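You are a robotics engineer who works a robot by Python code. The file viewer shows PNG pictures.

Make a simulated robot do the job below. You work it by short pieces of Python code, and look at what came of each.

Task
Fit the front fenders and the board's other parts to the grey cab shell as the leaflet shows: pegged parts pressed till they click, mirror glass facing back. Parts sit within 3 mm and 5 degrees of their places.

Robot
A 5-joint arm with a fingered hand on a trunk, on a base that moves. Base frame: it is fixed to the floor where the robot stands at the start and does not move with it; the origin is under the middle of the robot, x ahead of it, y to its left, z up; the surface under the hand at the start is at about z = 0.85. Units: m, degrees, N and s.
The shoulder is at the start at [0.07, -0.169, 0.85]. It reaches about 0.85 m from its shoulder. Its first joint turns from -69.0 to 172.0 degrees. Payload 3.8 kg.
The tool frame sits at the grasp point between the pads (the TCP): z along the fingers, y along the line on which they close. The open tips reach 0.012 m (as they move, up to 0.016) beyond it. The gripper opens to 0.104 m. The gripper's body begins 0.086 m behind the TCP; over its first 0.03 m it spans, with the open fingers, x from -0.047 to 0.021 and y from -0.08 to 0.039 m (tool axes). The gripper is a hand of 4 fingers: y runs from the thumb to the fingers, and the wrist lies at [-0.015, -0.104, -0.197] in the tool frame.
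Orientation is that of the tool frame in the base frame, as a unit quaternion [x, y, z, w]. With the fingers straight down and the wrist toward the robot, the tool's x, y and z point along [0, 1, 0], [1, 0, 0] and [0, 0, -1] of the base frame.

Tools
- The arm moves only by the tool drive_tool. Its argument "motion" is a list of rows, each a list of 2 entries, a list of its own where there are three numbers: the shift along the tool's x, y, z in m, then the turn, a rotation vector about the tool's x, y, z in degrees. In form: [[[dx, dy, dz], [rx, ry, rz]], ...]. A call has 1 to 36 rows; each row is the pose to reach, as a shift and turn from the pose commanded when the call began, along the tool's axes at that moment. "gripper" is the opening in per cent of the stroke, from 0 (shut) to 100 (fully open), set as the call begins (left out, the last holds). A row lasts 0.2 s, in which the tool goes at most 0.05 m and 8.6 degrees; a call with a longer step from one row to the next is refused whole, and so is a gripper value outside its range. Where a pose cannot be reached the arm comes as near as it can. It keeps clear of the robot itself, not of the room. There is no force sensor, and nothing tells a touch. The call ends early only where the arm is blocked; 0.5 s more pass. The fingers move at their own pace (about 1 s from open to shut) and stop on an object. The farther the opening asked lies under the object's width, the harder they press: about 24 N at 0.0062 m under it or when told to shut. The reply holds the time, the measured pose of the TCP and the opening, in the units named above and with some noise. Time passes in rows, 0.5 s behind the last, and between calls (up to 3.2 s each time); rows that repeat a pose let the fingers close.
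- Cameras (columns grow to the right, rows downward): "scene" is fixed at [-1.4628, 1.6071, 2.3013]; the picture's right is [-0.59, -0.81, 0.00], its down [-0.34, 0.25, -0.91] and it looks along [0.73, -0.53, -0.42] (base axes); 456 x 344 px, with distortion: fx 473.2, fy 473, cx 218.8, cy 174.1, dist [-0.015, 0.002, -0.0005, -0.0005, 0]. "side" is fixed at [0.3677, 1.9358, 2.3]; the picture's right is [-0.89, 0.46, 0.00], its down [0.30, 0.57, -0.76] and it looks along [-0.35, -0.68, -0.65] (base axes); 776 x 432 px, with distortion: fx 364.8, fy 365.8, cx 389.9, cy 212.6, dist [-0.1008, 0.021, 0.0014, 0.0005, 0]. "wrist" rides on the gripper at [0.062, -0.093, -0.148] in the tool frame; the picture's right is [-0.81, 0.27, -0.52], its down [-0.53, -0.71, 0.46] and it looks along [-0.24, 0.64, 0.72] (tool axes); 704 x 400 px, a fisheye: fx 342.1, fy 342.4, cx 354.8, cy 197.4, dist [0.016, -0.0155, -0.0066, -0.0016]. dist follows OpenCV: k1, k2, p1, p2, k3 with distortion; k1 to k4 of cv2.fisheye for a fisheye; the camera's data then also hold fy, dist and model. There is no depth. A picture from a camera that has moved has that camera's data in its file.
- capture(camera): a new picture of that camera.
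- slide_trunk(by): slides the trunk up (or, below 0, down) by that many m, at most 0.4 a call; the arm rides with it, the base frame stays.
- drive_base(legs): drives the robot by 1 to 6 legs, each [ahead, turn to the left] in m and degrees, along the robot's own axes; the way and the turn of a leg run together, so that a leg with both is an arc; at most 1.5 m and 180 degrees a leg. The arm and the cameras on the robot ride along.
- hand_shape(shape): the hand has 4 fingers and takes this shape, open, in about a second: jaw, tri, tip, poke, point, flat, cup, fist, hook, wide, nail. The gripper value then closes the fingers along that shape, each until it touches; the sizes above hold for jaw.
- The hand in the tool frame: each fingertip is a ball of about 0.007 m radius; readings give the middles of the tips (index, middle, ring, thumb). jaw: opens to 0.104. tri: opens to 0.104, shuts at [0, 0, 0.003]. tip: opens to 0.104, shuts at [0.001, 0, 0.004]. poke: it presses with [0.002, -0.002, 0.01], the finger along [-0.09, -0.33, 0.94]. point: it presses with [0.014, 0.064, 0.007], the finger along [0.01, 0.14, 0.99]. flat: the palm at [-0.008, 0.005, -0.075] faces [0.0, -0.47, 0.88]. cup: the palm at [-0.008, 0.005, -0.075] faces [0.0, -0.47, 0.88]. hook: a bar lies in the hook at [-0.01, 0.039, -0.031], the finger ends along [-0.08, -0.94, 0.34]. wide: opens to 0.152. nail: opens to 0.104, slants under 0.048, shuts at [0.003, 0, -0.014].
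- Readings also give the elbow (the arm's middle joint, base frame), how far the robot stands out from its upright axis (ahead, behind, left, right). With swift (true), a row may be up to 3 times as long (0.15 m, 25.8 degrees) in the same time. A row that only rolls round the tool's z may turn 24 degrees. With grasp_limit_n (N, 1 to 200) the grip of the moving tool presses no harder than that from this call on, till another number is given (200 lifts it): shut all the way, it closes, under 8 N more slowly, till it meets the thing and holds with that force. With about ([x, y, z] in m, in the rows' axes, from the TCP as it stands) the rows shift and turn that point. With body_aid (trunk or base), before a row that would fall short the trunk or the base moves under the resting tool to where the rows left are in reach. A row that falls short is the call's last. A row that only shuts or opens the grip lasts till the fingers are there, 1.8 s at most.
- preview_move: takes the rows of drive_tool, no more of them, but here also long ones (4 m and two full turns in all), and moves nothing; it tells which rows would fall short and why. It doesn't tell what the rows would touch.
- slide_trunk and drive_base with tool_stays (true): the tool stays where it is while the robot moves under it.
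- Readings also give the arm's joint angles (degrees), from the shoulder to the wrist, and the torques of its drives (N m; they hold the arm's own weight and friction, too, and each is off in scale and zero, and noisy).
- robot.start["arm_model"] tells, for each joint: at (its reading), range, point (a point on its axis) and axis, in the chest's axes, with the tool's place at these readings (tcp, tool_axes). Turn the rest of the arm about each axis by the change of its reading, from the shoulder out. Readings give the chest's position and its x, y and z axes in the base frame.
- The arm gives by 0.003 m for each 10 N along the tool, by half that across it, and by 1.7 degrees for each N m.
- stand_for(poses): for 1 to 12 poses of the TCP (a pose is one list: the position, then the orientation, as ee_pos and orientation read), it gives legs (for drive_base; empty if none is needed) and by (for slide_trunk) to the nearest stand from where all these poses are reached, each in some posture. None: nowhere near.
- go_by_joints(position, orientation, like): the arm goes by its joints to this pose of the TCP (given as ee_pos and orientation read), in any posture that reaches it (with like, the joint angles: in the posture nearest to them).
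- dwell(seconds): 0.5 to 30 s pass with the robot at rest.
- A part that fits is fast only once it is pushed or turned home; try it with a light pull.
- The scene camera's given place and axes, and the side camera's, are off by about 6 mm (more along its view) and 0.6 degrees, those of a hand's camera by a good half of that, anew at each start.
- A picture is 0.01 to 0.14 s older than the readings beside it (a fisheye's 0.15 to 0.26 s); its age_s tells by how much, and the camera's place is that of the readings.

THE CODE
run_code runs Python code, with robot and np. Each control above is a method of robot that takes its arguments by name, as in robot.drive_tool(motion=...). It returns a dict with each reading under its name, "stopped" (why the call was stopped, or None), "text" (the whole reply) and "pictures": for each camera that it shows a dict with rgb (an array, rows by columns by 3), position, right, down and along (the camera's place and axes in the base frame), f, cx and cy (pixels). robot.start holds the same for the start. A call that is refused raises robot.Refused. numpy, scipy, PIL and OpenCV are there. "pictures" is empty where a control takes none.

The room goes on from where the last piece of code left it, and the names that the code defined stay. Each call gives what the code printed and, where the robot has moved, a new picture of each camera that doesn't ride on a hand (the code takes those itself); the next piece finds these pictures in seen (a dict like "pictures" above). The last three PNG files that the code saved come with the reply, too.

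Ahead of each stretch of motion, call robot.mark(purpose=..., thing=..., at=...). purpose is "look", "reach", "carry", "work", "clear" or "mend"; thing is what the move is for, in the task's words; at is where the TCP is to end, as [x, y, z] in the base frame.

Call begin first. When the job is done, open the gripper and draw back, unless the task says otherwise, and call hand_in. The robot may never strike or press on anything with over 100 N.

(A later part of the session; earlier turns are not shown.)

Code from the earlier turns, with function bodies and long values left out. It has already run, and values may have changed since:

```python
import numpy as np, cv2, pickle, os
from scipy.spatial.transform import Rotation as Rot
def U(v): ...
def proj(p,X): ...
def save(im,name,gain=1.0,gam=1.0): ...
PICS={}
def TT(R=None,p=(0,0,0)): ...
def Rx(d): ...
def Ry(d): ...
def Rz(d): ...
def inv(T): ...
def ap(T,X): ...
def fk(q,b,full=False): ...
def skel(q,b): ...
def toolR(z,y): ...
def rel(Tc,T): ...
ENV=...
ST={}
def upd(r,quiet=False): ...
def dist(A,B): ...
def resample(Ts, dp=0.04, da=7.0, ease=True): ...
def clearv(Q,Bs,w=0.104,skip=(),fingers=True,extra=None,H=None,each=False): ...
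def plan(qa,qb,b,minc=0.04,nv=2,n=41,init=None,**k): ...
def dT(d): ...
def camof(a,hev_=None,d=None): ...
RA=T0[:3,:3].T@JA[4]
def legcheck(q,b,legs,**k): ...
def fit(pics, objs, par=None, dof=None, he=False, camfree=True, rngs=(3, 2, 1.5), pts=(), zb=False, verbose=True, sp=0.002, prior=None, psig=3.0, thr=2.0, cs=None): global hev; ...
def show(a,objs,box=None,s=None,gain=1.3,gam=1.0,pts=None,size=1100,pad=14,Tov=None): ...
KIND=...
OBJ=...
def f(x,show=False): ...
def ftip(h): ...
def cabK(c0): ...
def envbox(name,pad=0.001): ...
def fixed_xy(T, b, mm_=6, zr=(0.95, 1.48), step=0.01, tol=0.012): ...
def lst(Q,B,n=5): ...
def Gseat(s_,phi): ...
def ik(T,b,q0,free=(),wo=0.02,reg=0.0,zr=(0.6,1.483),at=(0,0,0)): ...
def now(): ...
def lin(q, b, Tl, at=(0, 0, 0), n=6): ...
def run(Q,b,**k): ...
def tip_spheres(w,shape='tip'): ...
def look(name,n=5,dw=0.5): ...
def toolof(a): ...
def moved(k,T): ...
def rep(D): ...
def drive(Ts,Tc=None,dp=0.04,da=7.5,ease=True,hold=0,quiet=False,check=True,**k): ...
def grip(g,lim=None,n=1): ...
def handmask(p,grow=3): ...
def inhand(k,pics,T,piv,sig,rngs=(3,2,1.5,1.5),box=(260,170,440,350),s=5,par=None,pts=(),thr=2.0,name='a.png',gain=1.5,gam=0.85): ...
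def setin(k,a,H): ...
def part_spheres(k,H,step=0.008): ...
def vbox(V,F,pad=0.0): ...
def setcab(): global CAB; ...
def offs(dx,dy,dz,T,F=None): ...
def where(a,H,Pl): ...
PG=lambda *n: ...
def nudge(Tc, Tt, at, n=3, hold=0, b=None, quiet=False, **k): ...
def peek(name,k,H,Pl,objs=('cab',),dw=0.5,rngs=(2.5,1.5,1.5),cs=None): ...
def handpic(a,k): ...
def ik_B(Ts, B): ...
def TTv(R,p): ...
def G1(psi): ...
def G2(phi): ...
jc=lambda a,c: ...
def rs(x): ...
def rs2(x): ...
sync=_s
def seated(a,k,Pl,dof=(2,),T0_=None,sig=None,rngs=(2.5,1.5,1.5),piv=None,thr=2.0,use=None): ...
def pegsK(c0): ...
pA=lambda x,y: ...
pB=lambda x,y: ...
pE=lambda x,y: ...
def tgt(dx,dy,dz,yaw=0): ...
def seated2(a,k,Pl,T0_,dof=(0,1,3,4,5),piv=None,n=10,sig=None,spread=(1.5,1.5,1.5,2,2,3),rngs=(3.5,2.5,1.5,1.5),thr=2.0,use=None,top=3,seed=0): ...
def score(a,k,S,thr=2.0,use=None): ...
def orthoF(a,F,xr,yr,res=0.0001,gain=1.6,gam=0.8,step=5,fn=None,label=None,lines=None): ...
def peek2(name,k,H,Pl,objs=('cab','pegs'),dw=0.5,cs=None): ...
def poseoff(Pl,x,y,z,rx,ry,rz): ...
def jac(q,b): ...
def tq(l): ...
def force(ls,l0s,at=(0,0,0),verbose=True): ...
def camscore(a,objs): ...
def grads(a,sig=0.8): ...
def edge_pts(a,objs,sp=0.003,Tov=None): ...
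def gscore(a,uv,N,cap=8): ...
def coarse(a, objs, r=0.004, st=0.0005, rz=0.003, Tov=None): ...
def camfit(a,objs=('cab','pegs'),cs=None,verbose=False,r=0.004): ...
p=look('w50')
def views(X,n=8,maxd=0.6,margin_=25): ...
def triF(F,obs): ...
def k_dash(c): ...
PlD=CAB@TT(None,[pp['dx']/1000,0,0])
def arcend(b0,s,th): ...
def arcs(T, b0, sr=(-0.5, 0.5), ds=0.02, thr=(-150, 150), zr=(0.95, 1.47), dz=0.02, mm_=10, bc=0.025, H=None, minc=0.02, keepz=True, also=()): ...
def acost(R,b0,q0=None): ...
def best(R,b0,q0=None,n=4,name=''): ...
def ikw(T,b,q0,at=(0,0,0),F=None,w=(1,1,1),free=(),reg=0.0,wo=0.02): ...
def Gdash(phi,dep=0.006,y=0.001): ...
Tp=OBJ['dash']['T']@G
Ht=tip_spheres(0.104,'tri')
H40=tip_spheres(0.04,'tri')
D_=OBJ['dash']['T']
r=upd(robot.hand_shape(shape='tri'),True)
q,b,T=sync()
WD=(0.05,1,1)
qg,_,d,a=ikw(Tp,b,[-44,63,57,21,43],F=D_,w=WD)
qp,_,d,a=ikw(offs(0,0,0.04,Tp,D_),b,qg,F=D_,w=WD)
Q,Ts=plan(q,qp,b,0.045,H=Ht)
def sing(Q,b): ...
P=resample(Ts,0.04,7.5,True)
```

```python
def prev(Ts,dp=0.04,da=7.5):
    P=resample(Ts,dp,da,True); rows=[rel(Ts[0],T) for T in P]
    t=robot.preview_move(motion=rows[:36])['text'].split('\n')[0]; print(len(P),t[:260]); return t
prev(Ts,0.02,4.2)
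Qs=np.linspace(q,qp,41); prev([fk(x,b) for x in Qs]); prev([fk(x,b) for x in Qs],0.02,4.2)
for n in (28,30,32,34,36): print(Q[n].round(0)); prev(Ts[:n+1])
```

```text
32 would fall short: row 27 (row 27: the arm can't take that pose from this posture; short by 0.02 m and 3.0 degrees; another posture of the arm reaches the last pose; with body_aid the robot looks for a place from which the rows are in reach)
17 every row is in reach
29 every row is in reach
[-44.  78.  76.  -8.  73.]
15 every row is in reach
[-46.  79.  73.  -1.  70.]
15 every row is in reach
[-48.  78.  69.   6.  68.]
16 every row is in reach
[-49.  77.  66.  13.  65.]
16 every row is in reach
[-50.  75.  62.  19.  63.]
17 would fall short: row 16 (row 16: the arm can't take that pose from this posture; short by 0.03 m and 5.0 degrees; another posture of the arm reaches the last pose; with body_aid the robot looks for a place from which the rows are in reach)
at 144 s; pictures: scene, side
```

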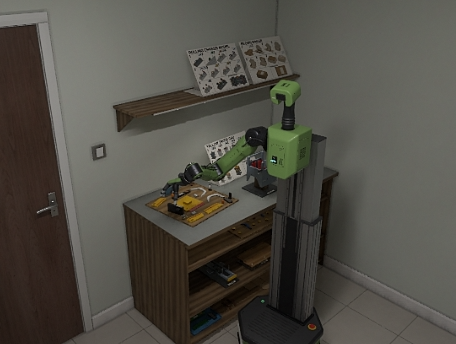

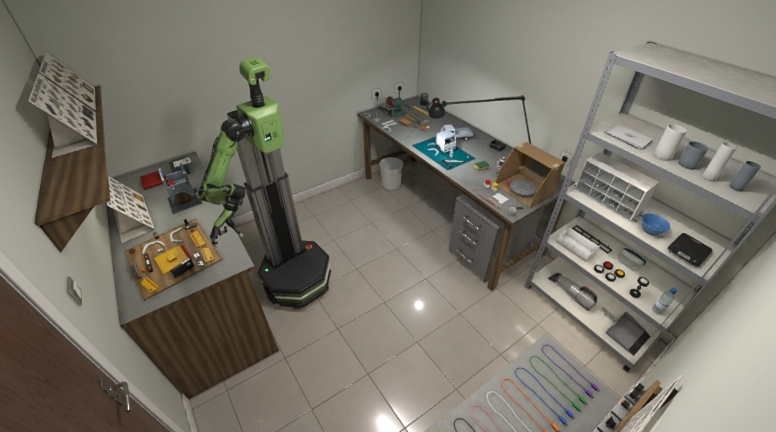

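```python
cl=clearv(Qs,b,H=Ht,each=True); print(cl)
Qd=[qp]
for t in (0.75,0.5,0.25,0): Qd.append(ikw(offs(0,0,0.04*t,Tp,D_),b,Qd[-1],F=D_,w=WD)[0])
t_=prev([fk(x,b) for x in np.r_[Qs,Qd[1:]]])
if min(cl.values())>0.015 and 'every' in t_:
    r=run(Qs,b,gripper=38)
    p=look('w51'); print(p['tips'])
    camfit('w51',['dash','roof','doorR','hl1','doorL'],verbose=True)
    save(show('w51',['dash','roof','doorR','hl1','doorL'],(100,0,600,400),2.6),'a.png')
```

```text
{'bench': 0.0589, 'board': 0.0439, 'parts': 0.0414, 'dashb': 0.0}
18 every row is in reach
at 144 s; pictures: scene, side
```

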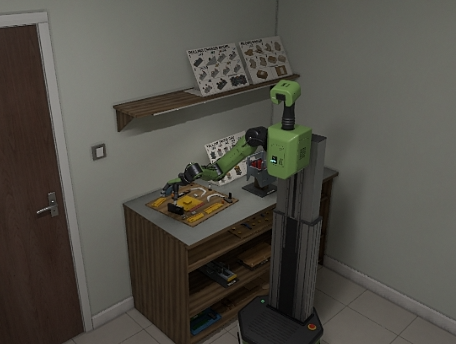

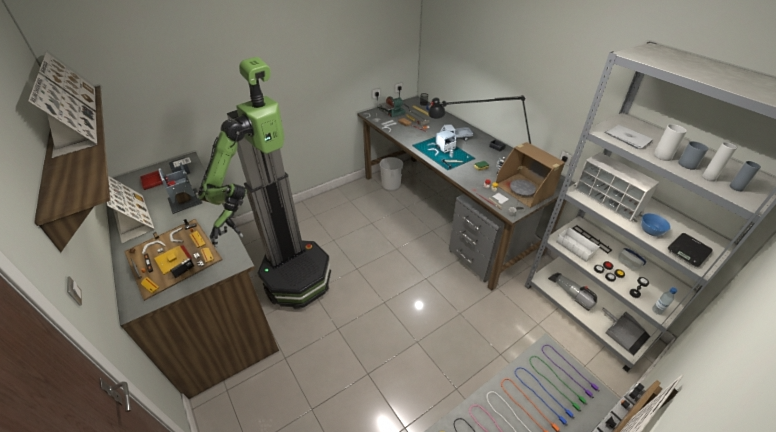

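```python
for al in (0.3,0.5,0.7,0.85):
    Qb=Qs*(1-al)+Q*al; print(al,clearv(Qb,b,H=H40,each=True)); prev([fk(x,b) for x in np.r_[Qb,Qd[1:]]]); prev([fk(x,b) for x in Qb])
```

```text
0.3 {'dashb': 0.0179}
18 would fall short: row 16 (row 16: the arm can't take that pose from this posture; short by 0.024 m and 5.0 degrees; another posture of the arm reaches the last pose; with body_aid the robot looks for a place from which the rows are in reach)
17 would fall short: row 16 (row 16: the arm can't take that pose from this posture; short by 0.012 m and 2.0 degrees; another posture of the arm reaches the last pose; with body_aid the robot looks for a place from which the rows are in reach)
0.5 {'dashb': 0.0232}
18 would fall short: row 16 (row 16: the arm can't take that pose from this posture; short by 0.031 m and 5.0 degrees; another posture of the arm reaches the last pose; with body_aid the robot looks for a place from which the rows are in reach)
17 would fall short: row 16 (row 16: the arm can't take that pose from this posture; short by 0.026 m and 5.0 degrees; another posture of the arm reaches the last pose; with body_aid the robot looks for a place from which the rows are in reach)
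0.7 {'dashb': 0.0238}
19 would fall short: row 16, 17, 18 (row 16: the arm can't take that pose from this posture; short by 0.03 m and 5.0 degrees; another posture of the arm reaches the last pose; with body_aid the robot looks for a place from which the rows are in reach)
17 would fall short: row 16, 17 (row 16: the arm can't take that pose from this posture; short by 0.031 m and 5.0 degrees; another posture of the arm reaches the last pose; with body_aid the robot looks for a place from which the rows are in reach)
0.85 {'dashb': 0.0238}
19 would fall short: row 16, 17, 18 (row 16: the arm can't take that pose from this posture; short by 0.031 m and 4.0 degrees; another posture of the arm reaches the last pose; with body_aid the robot looks for a place from which the rows are in reach)
18 would fall short: row 16, 17, 18 (row 16: the arm can't take that pose from this posture; short by 0.03 m and 5.0 degrees; another posture of the arm reaches the last pose; with body_aid the robot looks for a place from which the rows are in reach)
at 144 s; pictures: scene, side
```

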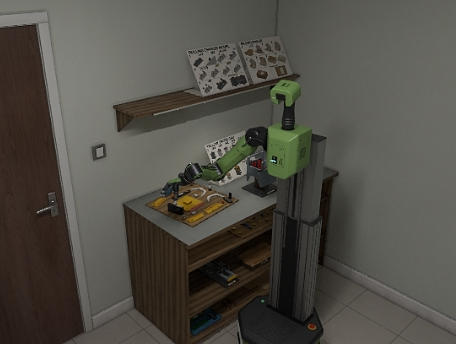

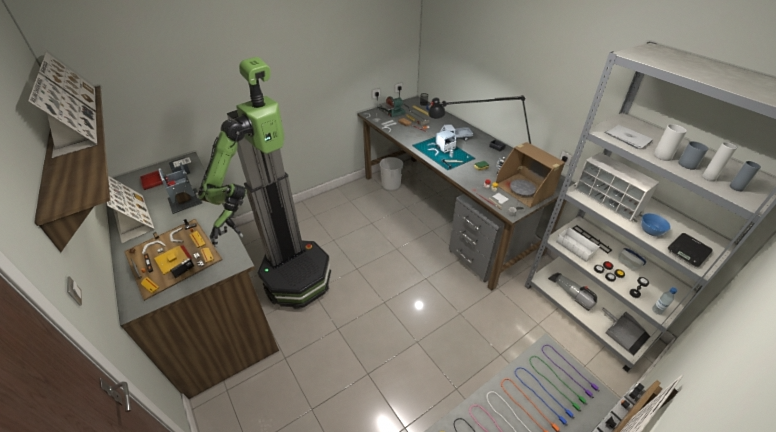

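```python
def prev(Ts,dp=0.04,da=7.5,quiet=False):
    P=resample(Ts,dp,da,True); rows=[rel(Ts[0],T) for T in P]
    t=robot.preview_move(motion=rows[:36])['text'].split('\n')[0]
    if not quiet: print(len(P),t[:110])
    return 'every' in t
def da_angle(q):
    s=skel(q,[0,0,0,0]); a=fk(q,[0,0,0,0])[:3,:3]@RA; return np.degrees(np.arccos(U(s[2]-s[0])@a))
print([round(da_angle(x)) for x in Q[::3]],[round(da_angle(x)) for x in Qd])
for h in (0.05,0.06,0.07,0.08):
    qh=ikw(offs(0,0,h,Tp,D_),b,qp,F=D_,w=WD)[0]; Qh=np.linspace(q,qh,41); print(h,qh.round(0),clearv(Qh,b,H=H40,each=True)); prev([fk(x,b) for x in Qh]); prev([fk(x,b) for x in np.r_[Qh,Qd]])
```

```text
[44, 35, 27, 18, 10, 1, 7, 16, 24, 32, 39, 46, 53, 60] [62, 60, 57, 54, 52]
0.05 [-52.  73.  55.  35.  61.] {'board': 0.0549, 'parts': 0.0536, 'dashb': 0.0147}
17 every row is in reach
18 every row is in reach
0.06 [-53.  75.  53.  39.  64.] {'parts': 0.0595, 'dashb': 0.0218}
17 every row is in reach
19 every row is in reach
0.07 [-54.  76.  52.  43.  67.] {'dashb': 0.0283}
17 every row is in reach
19 would fall short: row 17 (row 17: the arm can't take that pose from this posture; short by 0.027 m and 8.0 deg
0.08 [-55.  77.  50.  46.  70.] {'dashb': 0.0344}
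17 every row is in reach
19 would fall short: row 16, 17 (row 16: the arm can't take that pose from this posture; short by 0.009 m and 2.0
at 144 s; pictures: scene, side
```

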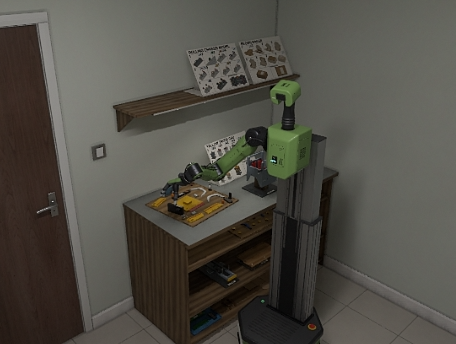

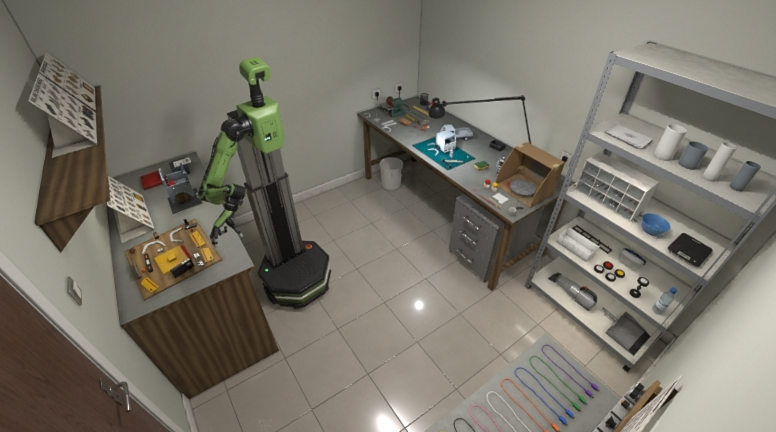

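```python
qh=ikw(offs(0,0,0.06,Tp,D_),b,qp,F=D_,w=WD)[0]; Qh=np.linspace(q,qh,41)
r=run(Qh,b,gripper=38); Tc=fk(qh,b); ST['bb']=b.copy()
p=look('w51'); print(p['tips'])
camfit('w51',['dash','roof','doorR','hl1','doorL'],verbose=True)
save(show('w51',['dash','roof','doorR','hl1','doorL'],(100,0,600,400),2.6),'a.png')
```

```text
rows 17 t 147.7 q [-53.4  74.6  52.8  39.3  64.6] z 1.4392 w 0.0394 tq [-0.97 11.02  0.4   0.39  0.11] err [0.7 0.6 0.4] [ 0.   0.3 -0.1]
[[ 0.0076  0.0264  0.0039]
 [-0.0087  0.0273  0.0041]
 [-0.0254 -0.0069 -0.056 ]
 [ 0.0004 -0.0279  0.0028]]
cam w51 coarse 0.84 [-0.2  0.2  0.5  2.4  0.7  0.6] dash:352/0.41 roof:196/0.15 doorR:448/0.18 hl1:87/0.57 doorL:156/0.34
at 148 s; pictures: scene, side, a.png
```

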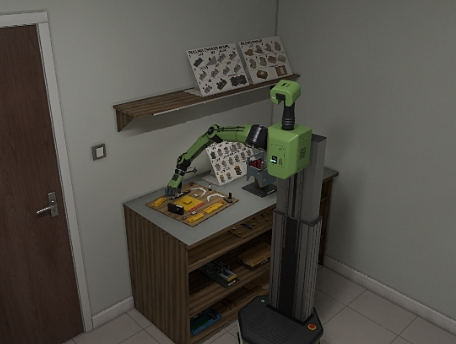

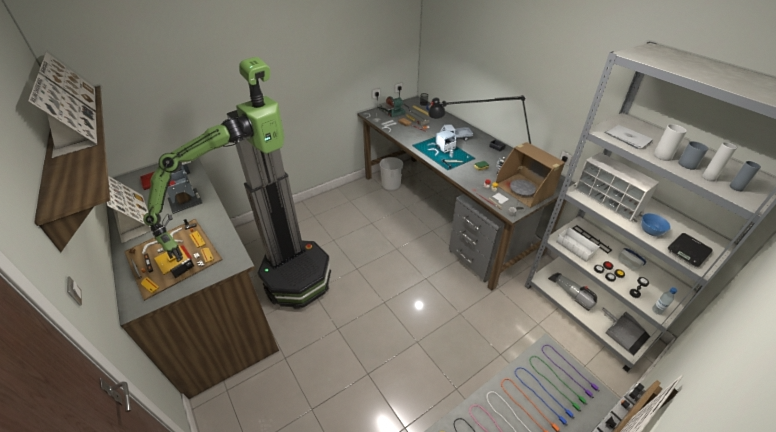

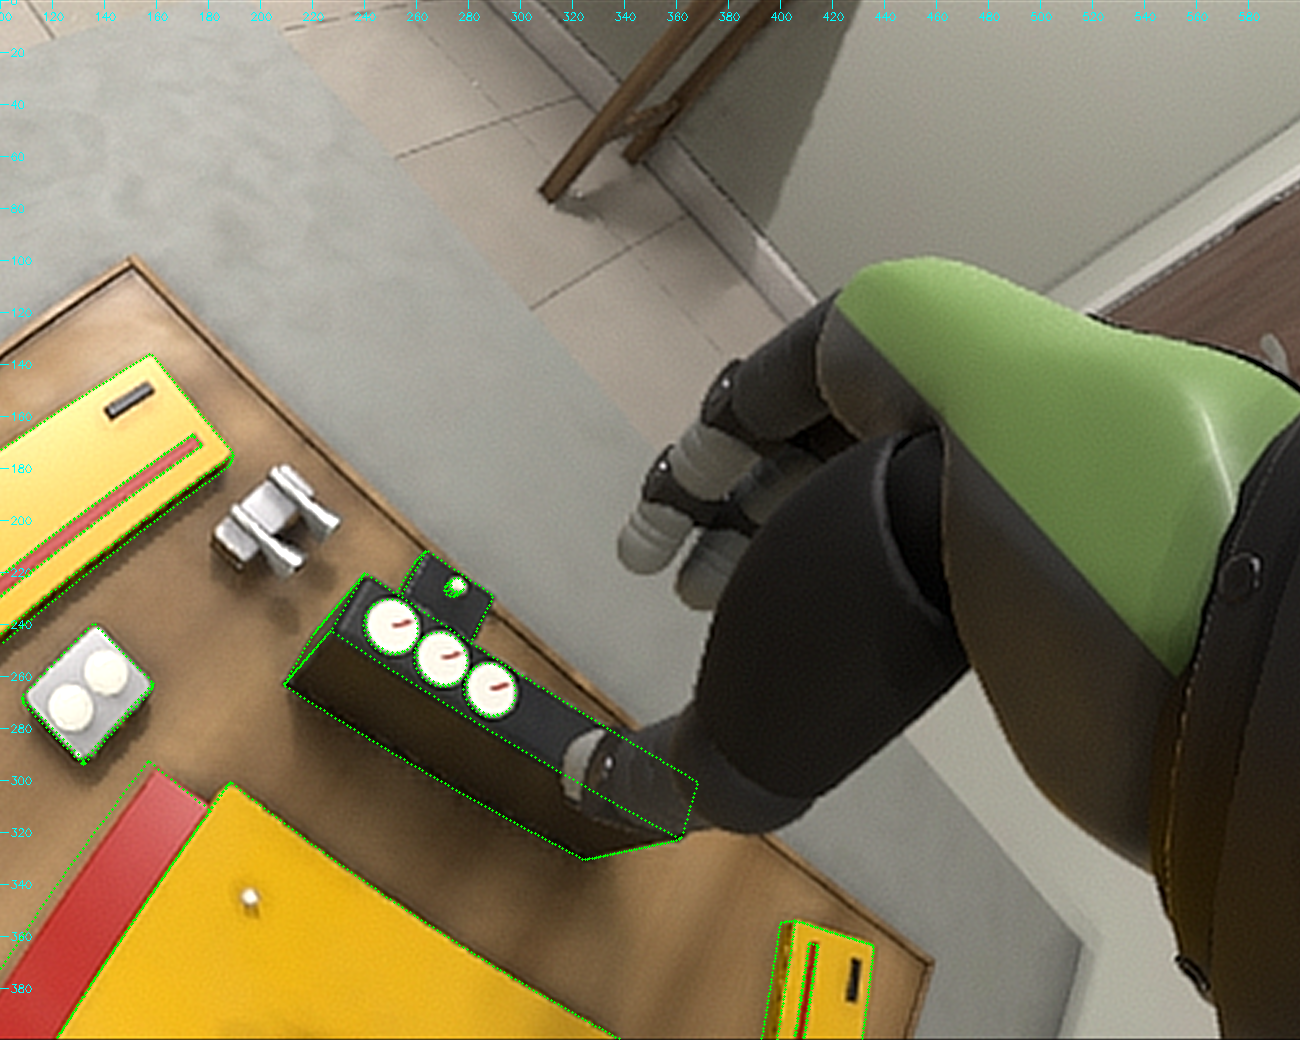

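```python
pics=['w11','w12','w13','w26','w51']
fit(pics,['dash','roof','doorR','doorL'],par={'dash':True},dof={'dash':[0,1,5]},camfree=['w12','w13','w26','w51'],rngs=(2,1.5,1.2),sp=0.001,psig=1.0,cs=[.001]*3+[.002]*3)
D_=OBJ['dash']['T'].copy(); hD=KIND['dash'][1]['h']/1000
def Gdash(phi,dep=0.006,y=0.001): return TT(Rx(phi)@toolR([0,0,-1],[1,0,0]),[0,y,hD-dep])@TT(None,[0,0,-0.0035])
G=Gdash(-20); Tp=D_@G
dT_=Tc@inv(toolof('w51')); print(rep(inv(Tc)@dT_@Tc))
def path_w(q,b,Tl,F,w,at=(0,0,0),verbose=True):
    Q=[np.array(q)]
    for T in Tl:
        qq,_,d,a=ikw(T,b,Q[-1],at=at,F=F,w=w); Q.append(qq)
    if verbose: print('end q',Q[-1].round(1),'mm %.2f'%d,'deg',a.round(2))
    return np.array(Q)
Qd=path_w(qh,b,[dT_@offs(0.001,0,h,Tp,D_) for h in (0.05,0.04,0.03,0.02,0.01,0)],D_,WD)
print(prev([fk(x,b) for x in Qd],0.016,7))
save(show('w51',['dash'],size=900,gain=2.2,gam=0.7),'a.png')
```

```text
dash w11:713/0.25 w12:680/0.26 w13:229/0.14 w26:652/0.21 w51:683/0.29
  roof w11:1245/0.18 w12:97/0.37 w13:7/0.52 w26:194/0.31 w51:392/0.18
  doorR w11:929/0.18 w26:176/0.25 w51:900/0.17
  doorL w11:214/0.34 w12:874/0.18 w13:870/0.18 w26:913/0.19 w51:314/0.33
  cam w12 [ 0.6  0.7 -1.2  0.2 -0.1  4. ]
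  cam w13 [-0.3  0.3  0.2  0.8 -1.1  1.4]
  cam w26 [ 1.3 -0.1 -1.3 -0.2 -0.8  3.4]
  cam w51 [0.  0.2 0.5 2.2 0.3 1. ]
dash {'d': 9.5, 'l': 55.5, 'h': 52.7, 'bx': 29.6, 'by0': 20.8, 'by1': 43.5, 'bz0': 35.4, 'bz1': 45.8, 'px': 23.4, 'gx': 0.1, 'gy': 27.8, 'gs': 15.0, 'gr': 7.0, 'gz': 54.9}
  sd dash [0.05 0.06 0.92]
(array([0.38, 1.26, 1.07]), array([ 0.07, -0.31, -0.01]))
end q [-43.9  63.1  58.2  19.7  42.3] mm 0.00 deg [-0.72 -0.   -0.  ]
5 every row is in reach
True
at 148 s; pictures: scene, side, a.png
```

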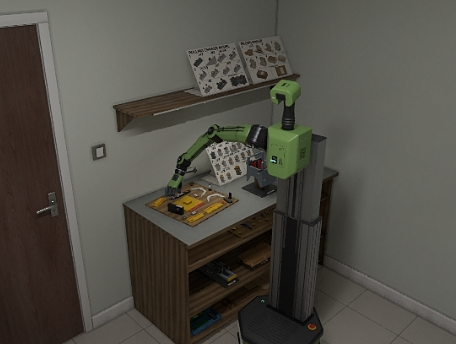

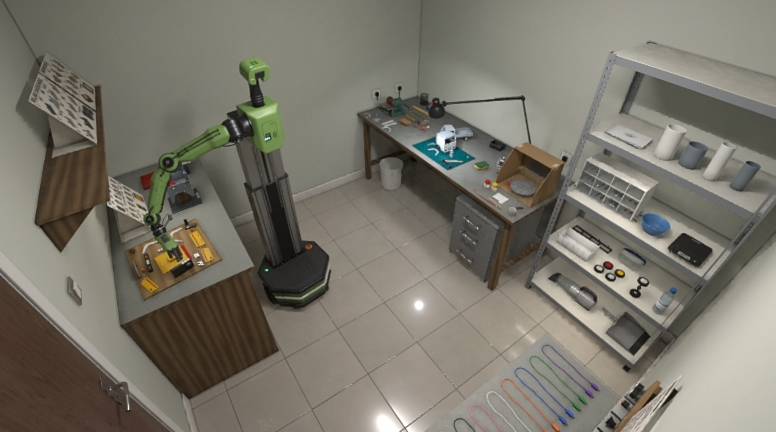

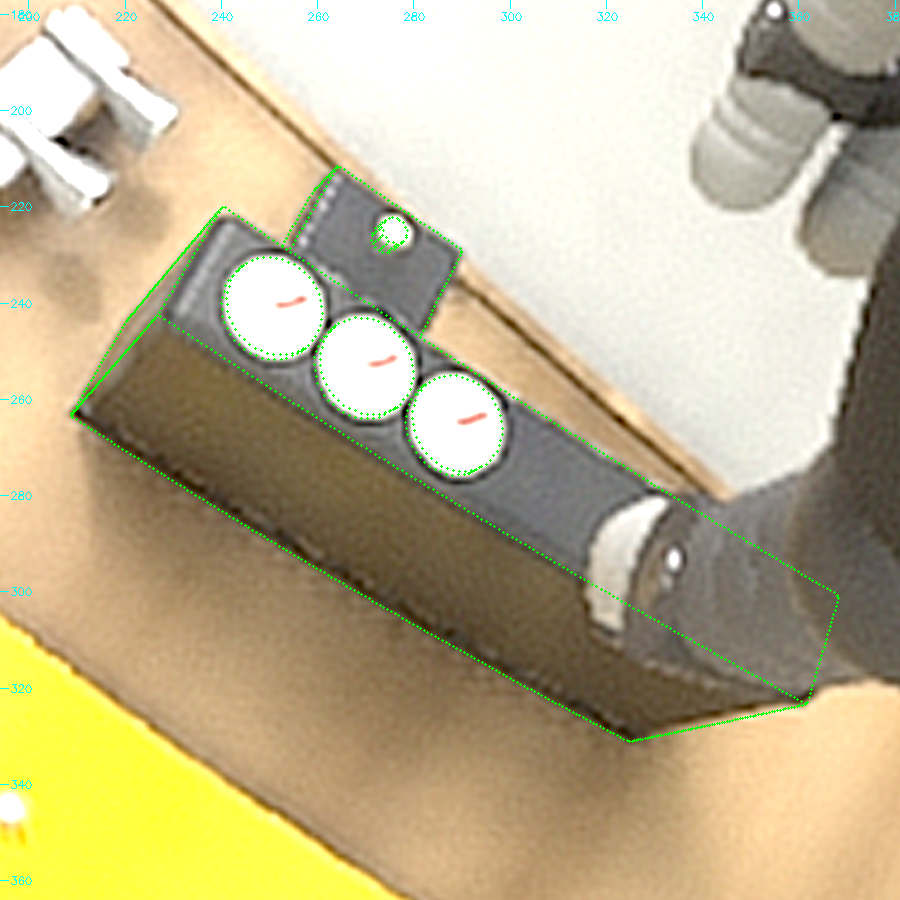

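```python
r=run(Qd,b,dp=0.016,da=7); Tc=fk(Qd[-1],b)
r=grip(0,20)
p=look('w52'); print(p['tips'])
p['skip']={'dash'}; camfit('w52',['roof','doorR','hl1','doorL'],verbose=True)
print('tips in dash',(ap(inv(D_)@toolof('w52'),p['tips'])*1000).round(1))
save(show('w52',['dash','roof','doorR','hl1'],(160,100,480,400),3.6,gain=2,gam=0.75),'a.png')
```

```text
rows 5 t 149.7 q [-44.   63.3  58.1  19.6  42.4] z 1.4392 w 0.0394 tq [-1.   11.56  1.56  0.46  0.17] err [-0.4  0.6  1.1] [-0.  -0.2  0.2]
grip t 151.4 w 0.0156 tips [0.0079, 0.015, 0.0043] [0.0001, -0.0163, 0.0026] None
[[ 0.0083  0.0134  0.0037]
 [-0.0092  0.0146  0.0043]
 [-0.0249 -0.0072 -0.0609]
 [ 0.0009 -0.0155  0.0032]]
cam w52 coarse 0.80 [-0.1 -0.7 -0.5  1.8  1.4  0.7] roof:199/0.25 doorR:422/0.35 hl1:65/0.87 doorL:142/0.42
tips in dash [[ 16.1   7.7  43.9]
 [ 17.3  -8.8  49.7]
 [ -4.6  -0.1 116.1]
 [-12.8   0.9  47.1]]
at 152 s; pictures: scene, side, a.png
```

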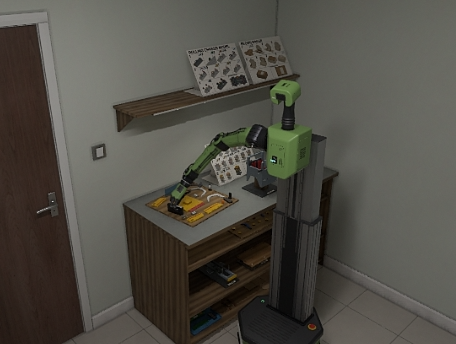

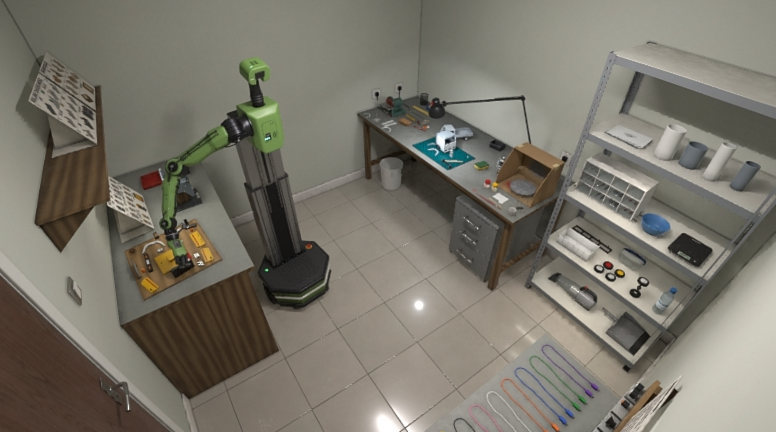

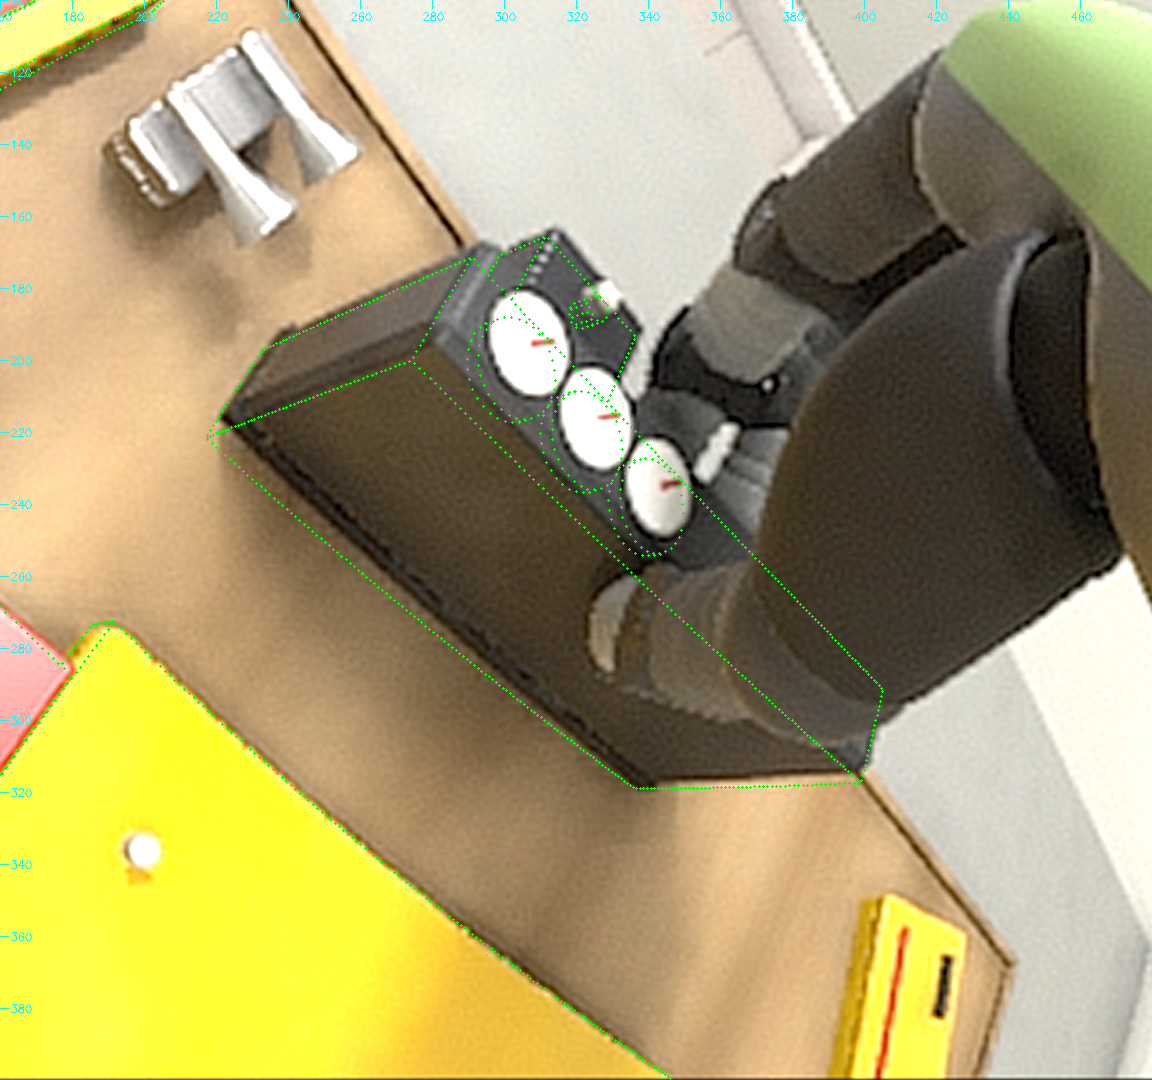

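```python
def coarse_pose(a,k,T,piv,spread,n=1500,it=4,seed=0):
    # random search of a thing's pose on the picture's gradients
    rs=np.random.RandomState(seed); c=camof(a); A=TT(None,piv); sp=np.array(spread,float)*np.r_[[1e-3]*3,[np.pi/180]*3]
    for i in range(it):
        P,N=edge_pts(a,[k],sp=0.002,Tov={k:T}); Pl_=ap(inv(T@A),P); d=rs.randn(n,6)*sp; d[0]=0
        X=np.einsum('nij,kj->nki',Rot.from_rotvec(d[:,3:]).as_matrix(),Pl_)+d[:,None,:3]; uv=proj(c,ap(T@A,X.reshape(-1,3))).reshape(n,-1,2)
        s=gscore(a,uv,N); j=np.argmax(s); T=T@A@dT(d[j])@inv(A); sp=sp*0.55
    return T,s[j]
def partfit(a,k,T,piv,spread=(2,2,1,2,2,2),dof=(0,1,2,3,4,5),sig=None,ref=None,tries=3,rngs=(2,1.5,1.2)):
    import io,contextlib
    out=[]; p=PICS[a]; sc=p['scene'].get(k); p['scene'][k]=(OBJ[k].get('ver',0),T); sp=np.zeros(6); sp[list(dof)]=np.array(spread,float)[list(dof)]
    for s in range(tries):
        T1,g=coarse_pose(a,k,T,piv,sp,seed=s)
        with contextlib.redirect_stdout(io.StringIO()): S=seated(a,k,T,dof=dof,T0_=T1,piv=piv,rngs=rngs,sig=sig or [.002,.002,.002,.04,.04,.04])
        out.append((score(a,k,S),S))
    out.sort(key=lambda t:-t[0]); ref=T if ref is None else ref
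    for s,S in out: print('  ',a,k,'score %.0f'%s,*rep(inv(ref)@S))
    if sc is not None: p['scene'][k]=sc
    return out[0][1]
pvD=[0,0,0.047]
S52=partfit('w52','dash',offs(0.002,0,0,D_,D_),pvD,ref=D_)
HD=inv(toolof('w52'))@S52; print('tips in dash',(ap(inv(HD),p['tips'])*1000).round(1))
save(show('w52',['dash'],size=900,gain=2.2,gam=0.7,Tov={'dash':S52}),'a.png')
for k in ('dashb',): ENV.pop(k,None)
HS=np.r_[tip_spheres(0.016,'tri'),part_spheres('dash',HD)]
LEAN=10.5
def dashT(dx,dy,z,lean=LEAN,yaw=0,roll=0): return PlD@TT(Rz(yaw)@Rx(roll)@Ry(lean),np.array([dx,dy,z])/1000)@inv(HD)
qq,bq,d,a=ik(dashT(0,0,4),np.r_[b[:2],-1,b[3]],[15,11,103,-88,-17],free=[2],at=HD[:3,3]); print(qq,bq,d,a,clearv([qq],bq,H=tip_spheres(0.016,'tri'),each=True))
qhov,_,d,a=ikw(dashT(10,0,135),bq,qq,at=HD[:3,3]); print(qhov,d,a)
print(legcheck(qhov,b,[[0,bq[2]-b[2]]],H=HS))
```

```text
w52 dash score 381 [ 2.62 -0.5  -1.02] [ 0.24  1.33 -1.74]
   w52 dash score 381 [ 2.62 -0.5  -1.02] [ 0.25  1.33 -1.73]
   w52 dash score 380 [ 2.64 -0.52 -1.05] [ 0.24  1.33 -1.75]
tips in dash [[ 12.1   8.8  45.2]
 [ 13.7  -7.7  51.1]
 [ -9.9   0.6 117. ]
 [-16.6   1.1  47.7]]
[ 14.9674  10.9169 103.6264 -86.6389 -20.3132] [ 0.1776  0.0006 -2.1367  1.4392] 4.0412728104402654e-13 1.5625006880490036e-14 {'seatB': 0.0385, 'c_floor': 0.0398, 'c_front': 0.0013, 'c_rear': 0.0533, 'c_sideL': 0.0404, 'c_rpL': 0.0572, 'c_fpL': 0.0136, 'c_brkL': 0.0507, 'c_sideR': 0.0548, 'c_fpR': 0.046, 'seatA': 0.0417, 'seatAb': 0.0363, 'seatBb': 0.0332}
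[  29.0694   11.3697  112.2895 -109.2355  -23.0389] 0.0005008490760502171 [-0.8094  0.2313 -0.3931]
({'c_rear': 0.0223, 'c_rpL': 0.0181, 'c_fpL': 0.024, 'c_fpR': 0.025, 'seatBb': 0.0597}, 0.039, array([ 0.1776,  0.0006, -2.1367,  1.4392]))
at 152 s; pictures: a.png
```

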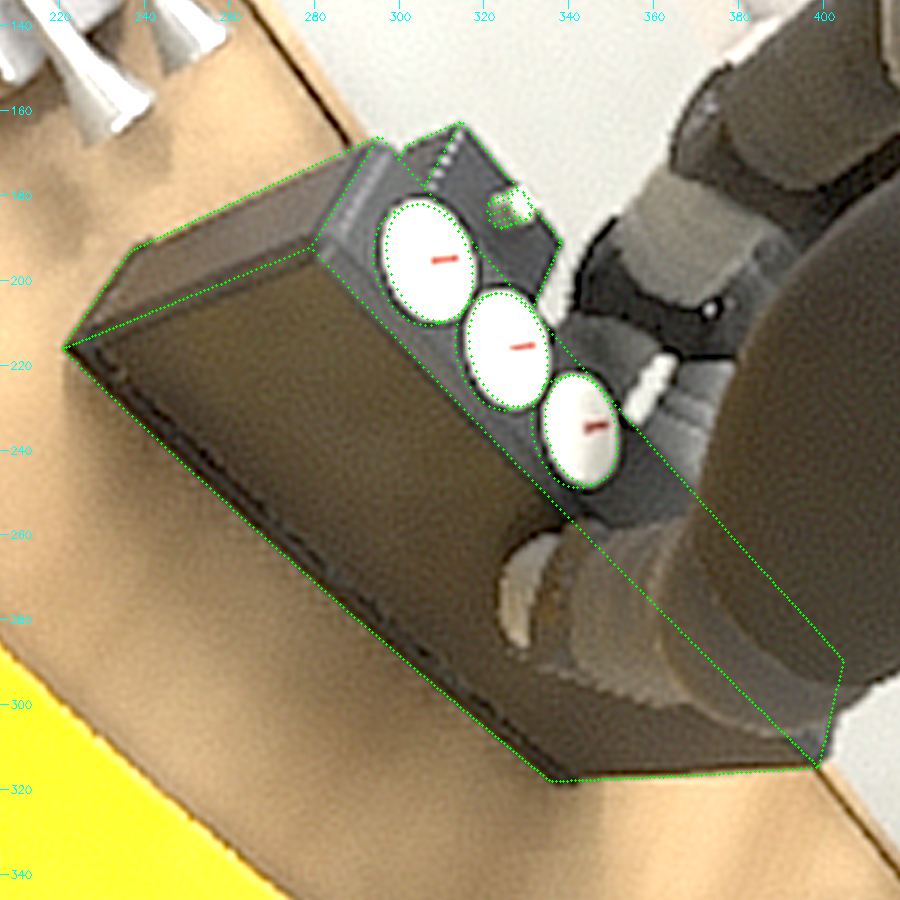

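```python
qhov,_,d,a=ikw(dashT(10,0,145),bq,qq,at=HD[:3,3]); print(qhov,legcheck(qhov,b,[[0,bq[2]-b[2]]],H=HS))
Ql=Qd[::-1]
def smooth_join(*Qs,n=61,s=2.0):
    Q=np.concatenate([Qs[0]]+[x[1:] for x in Qs[1:]]); t=np.r_[0,np.cumsum(np.abs(np.diff(Q,axis=0)).max(1)+1e-6)]; tt=np.linspace(0,t[-1],n*3)
    R=np.stack([np.interp(tt,t,Q[:,i]) for i in range(5)],1); m=int(s*6)+1; Rp=np.r_[2*R[0]-R[m:0:-1],R,2*R[-1]-R[-2:-m-2:-1]]
    from scipy.ndimage import gaussian_filter1d
    return gaussian_filter1d(Rp,s,axis=0)[m:-m]
for hh in (0.06,0.08,0.10):
    Qup=path_w(Qd[-1],b,[dT_@offs(0.001,0,h,Tp,D_) for h in np.arange(0.01,hh+0.001,0.01)],D_,WD,verbose=False)
    Qc,_=plan(Qup[-1],qhov,b,0.035,H=HS)
    for nm,Qx in (('plan',Qc),('straight',np.linspace(Qup[-1],qhov,41))):
        Qa=smooth_join(Qup,Qx); print(hh,nm,clearv(Qx,b,H=HS,each=True)); prev([fk(x,b) for x in Qa])
```

```text
[  30.3314   11.4075  112.7022 -110.8941  -23.2935] ({'c_rear': 0.0322, 'c_rpL': 0.0281, 'c_fpL': 0.0328, 'c_fpR': 0.034}, 0.039, array([ 0.1776,  0.0006, -2.1367,  1.4392]))
0.06 plan {'bench': 0.0457, 'board': 0.0307, 'parts': 0.0284}
19 every row is in reach
0.06 straight {'bench': -0.0018, 'board': 0.0039, 'parts': 0.0065}
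21 every row is in reach
0.08 plan {'bench': 0.0465, 'board': 0.0345, 'parts': 0.0342}
20 every row is in reach
0.08 straight {'bench': 0.0038, 'board': 0.0135, 'parts': 0.0163}
22 every row is in reach
0.1 plan {'bench': 0.0551, 'board': 0.0463, 'parts': 0.0474}
21 every row is in reach
0.1 straight {'bench': 0.0084, 'board': 0.0216, 'parts': 0.0254}
23 every row is in reach
at 152 s; pictures: scene, side
```

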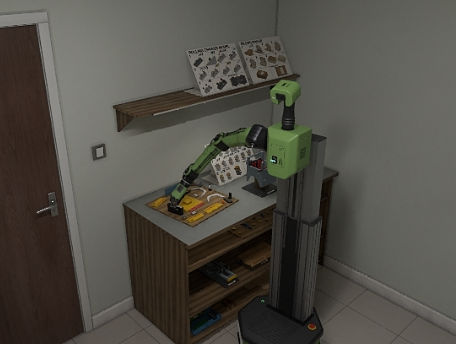

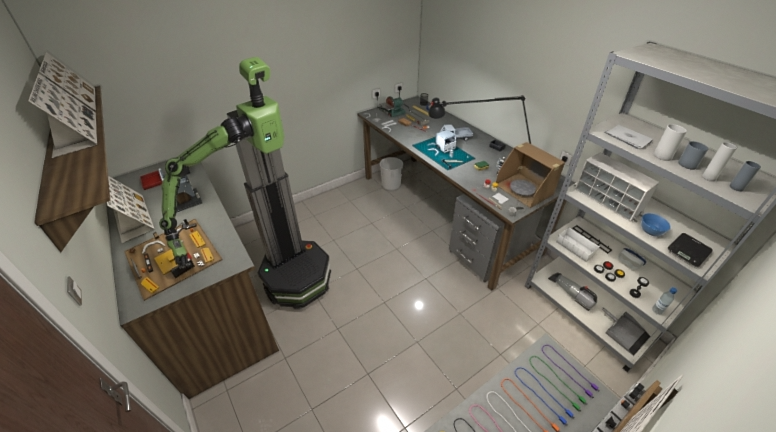

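```python
Qup=path_w(Qd[-1],b,[dT_@offs(0.001,0,h,Tp,D_) for h in np.arange(0.01,0.061,0.01)],D_,WD,verbose=False)
Qc,_=plan(Qup[-1],qhov,b,0.035,H=HS); Qa=smooth_join(Qup,Qc)
robot.mark(purpose='carry',thing='dashboard',at=dashT(0,0,0)[:3,3].tolist())
r=run(Qa,b); Tc=fk(qhov,b)
moved('dash',toolof('w52')@HD)
p=look('w53',dw=0.5); print(p['tips']); p['skip']=set()
S53=partfit('w53','dash',toolof('w53')@HD,pvD); HD2=inv(toolof('w53'))@S53; print('tips in dash',(ap(inv(HD2),p['tips'])*1000).round(1))
save(show('w53',['dash'],size=900,gain=2.2,gam=0.7,Tov={'dash':S53}),'a.png')
```

```text
rows 19 t 156.2 q [  30.1   11.6  113.2 -110.9  -23.4] z 1.4394 w 0.0135 tq [13.56  2.69  6.06  0.9   0.13] err [ 0.8 -1.7  2.1] [ 0.2 -0.1  0.2]
[[ 0.0083  0.0134  0.0037]
 [-0.0092  0.0146  0.0043]
 [-0.0253 -0.004  -0.0663]
 [ 0.0009 -0.0155  0.0032]]
   w53 dash score 386 [ 0.41 -0.25 -0.79] [-0.06 -0.49  0.13]
   w53 dash score 385 [ 0.39 -0.23 -0.75] [-0.08 -0.51  0.12]
   w53 dash score 385 [ 0.41 -0.25 -0.78] [-0.06 -0.5   0.13]
tips in dash [[ 12.1   9.   45.9]
 [ 13.7  -7.5  51.7]
 [ -6.3   2.5 123.1]
 [-16.6   1.4  48.6]]
at 157 s; pictures: scene, side, a.png
```

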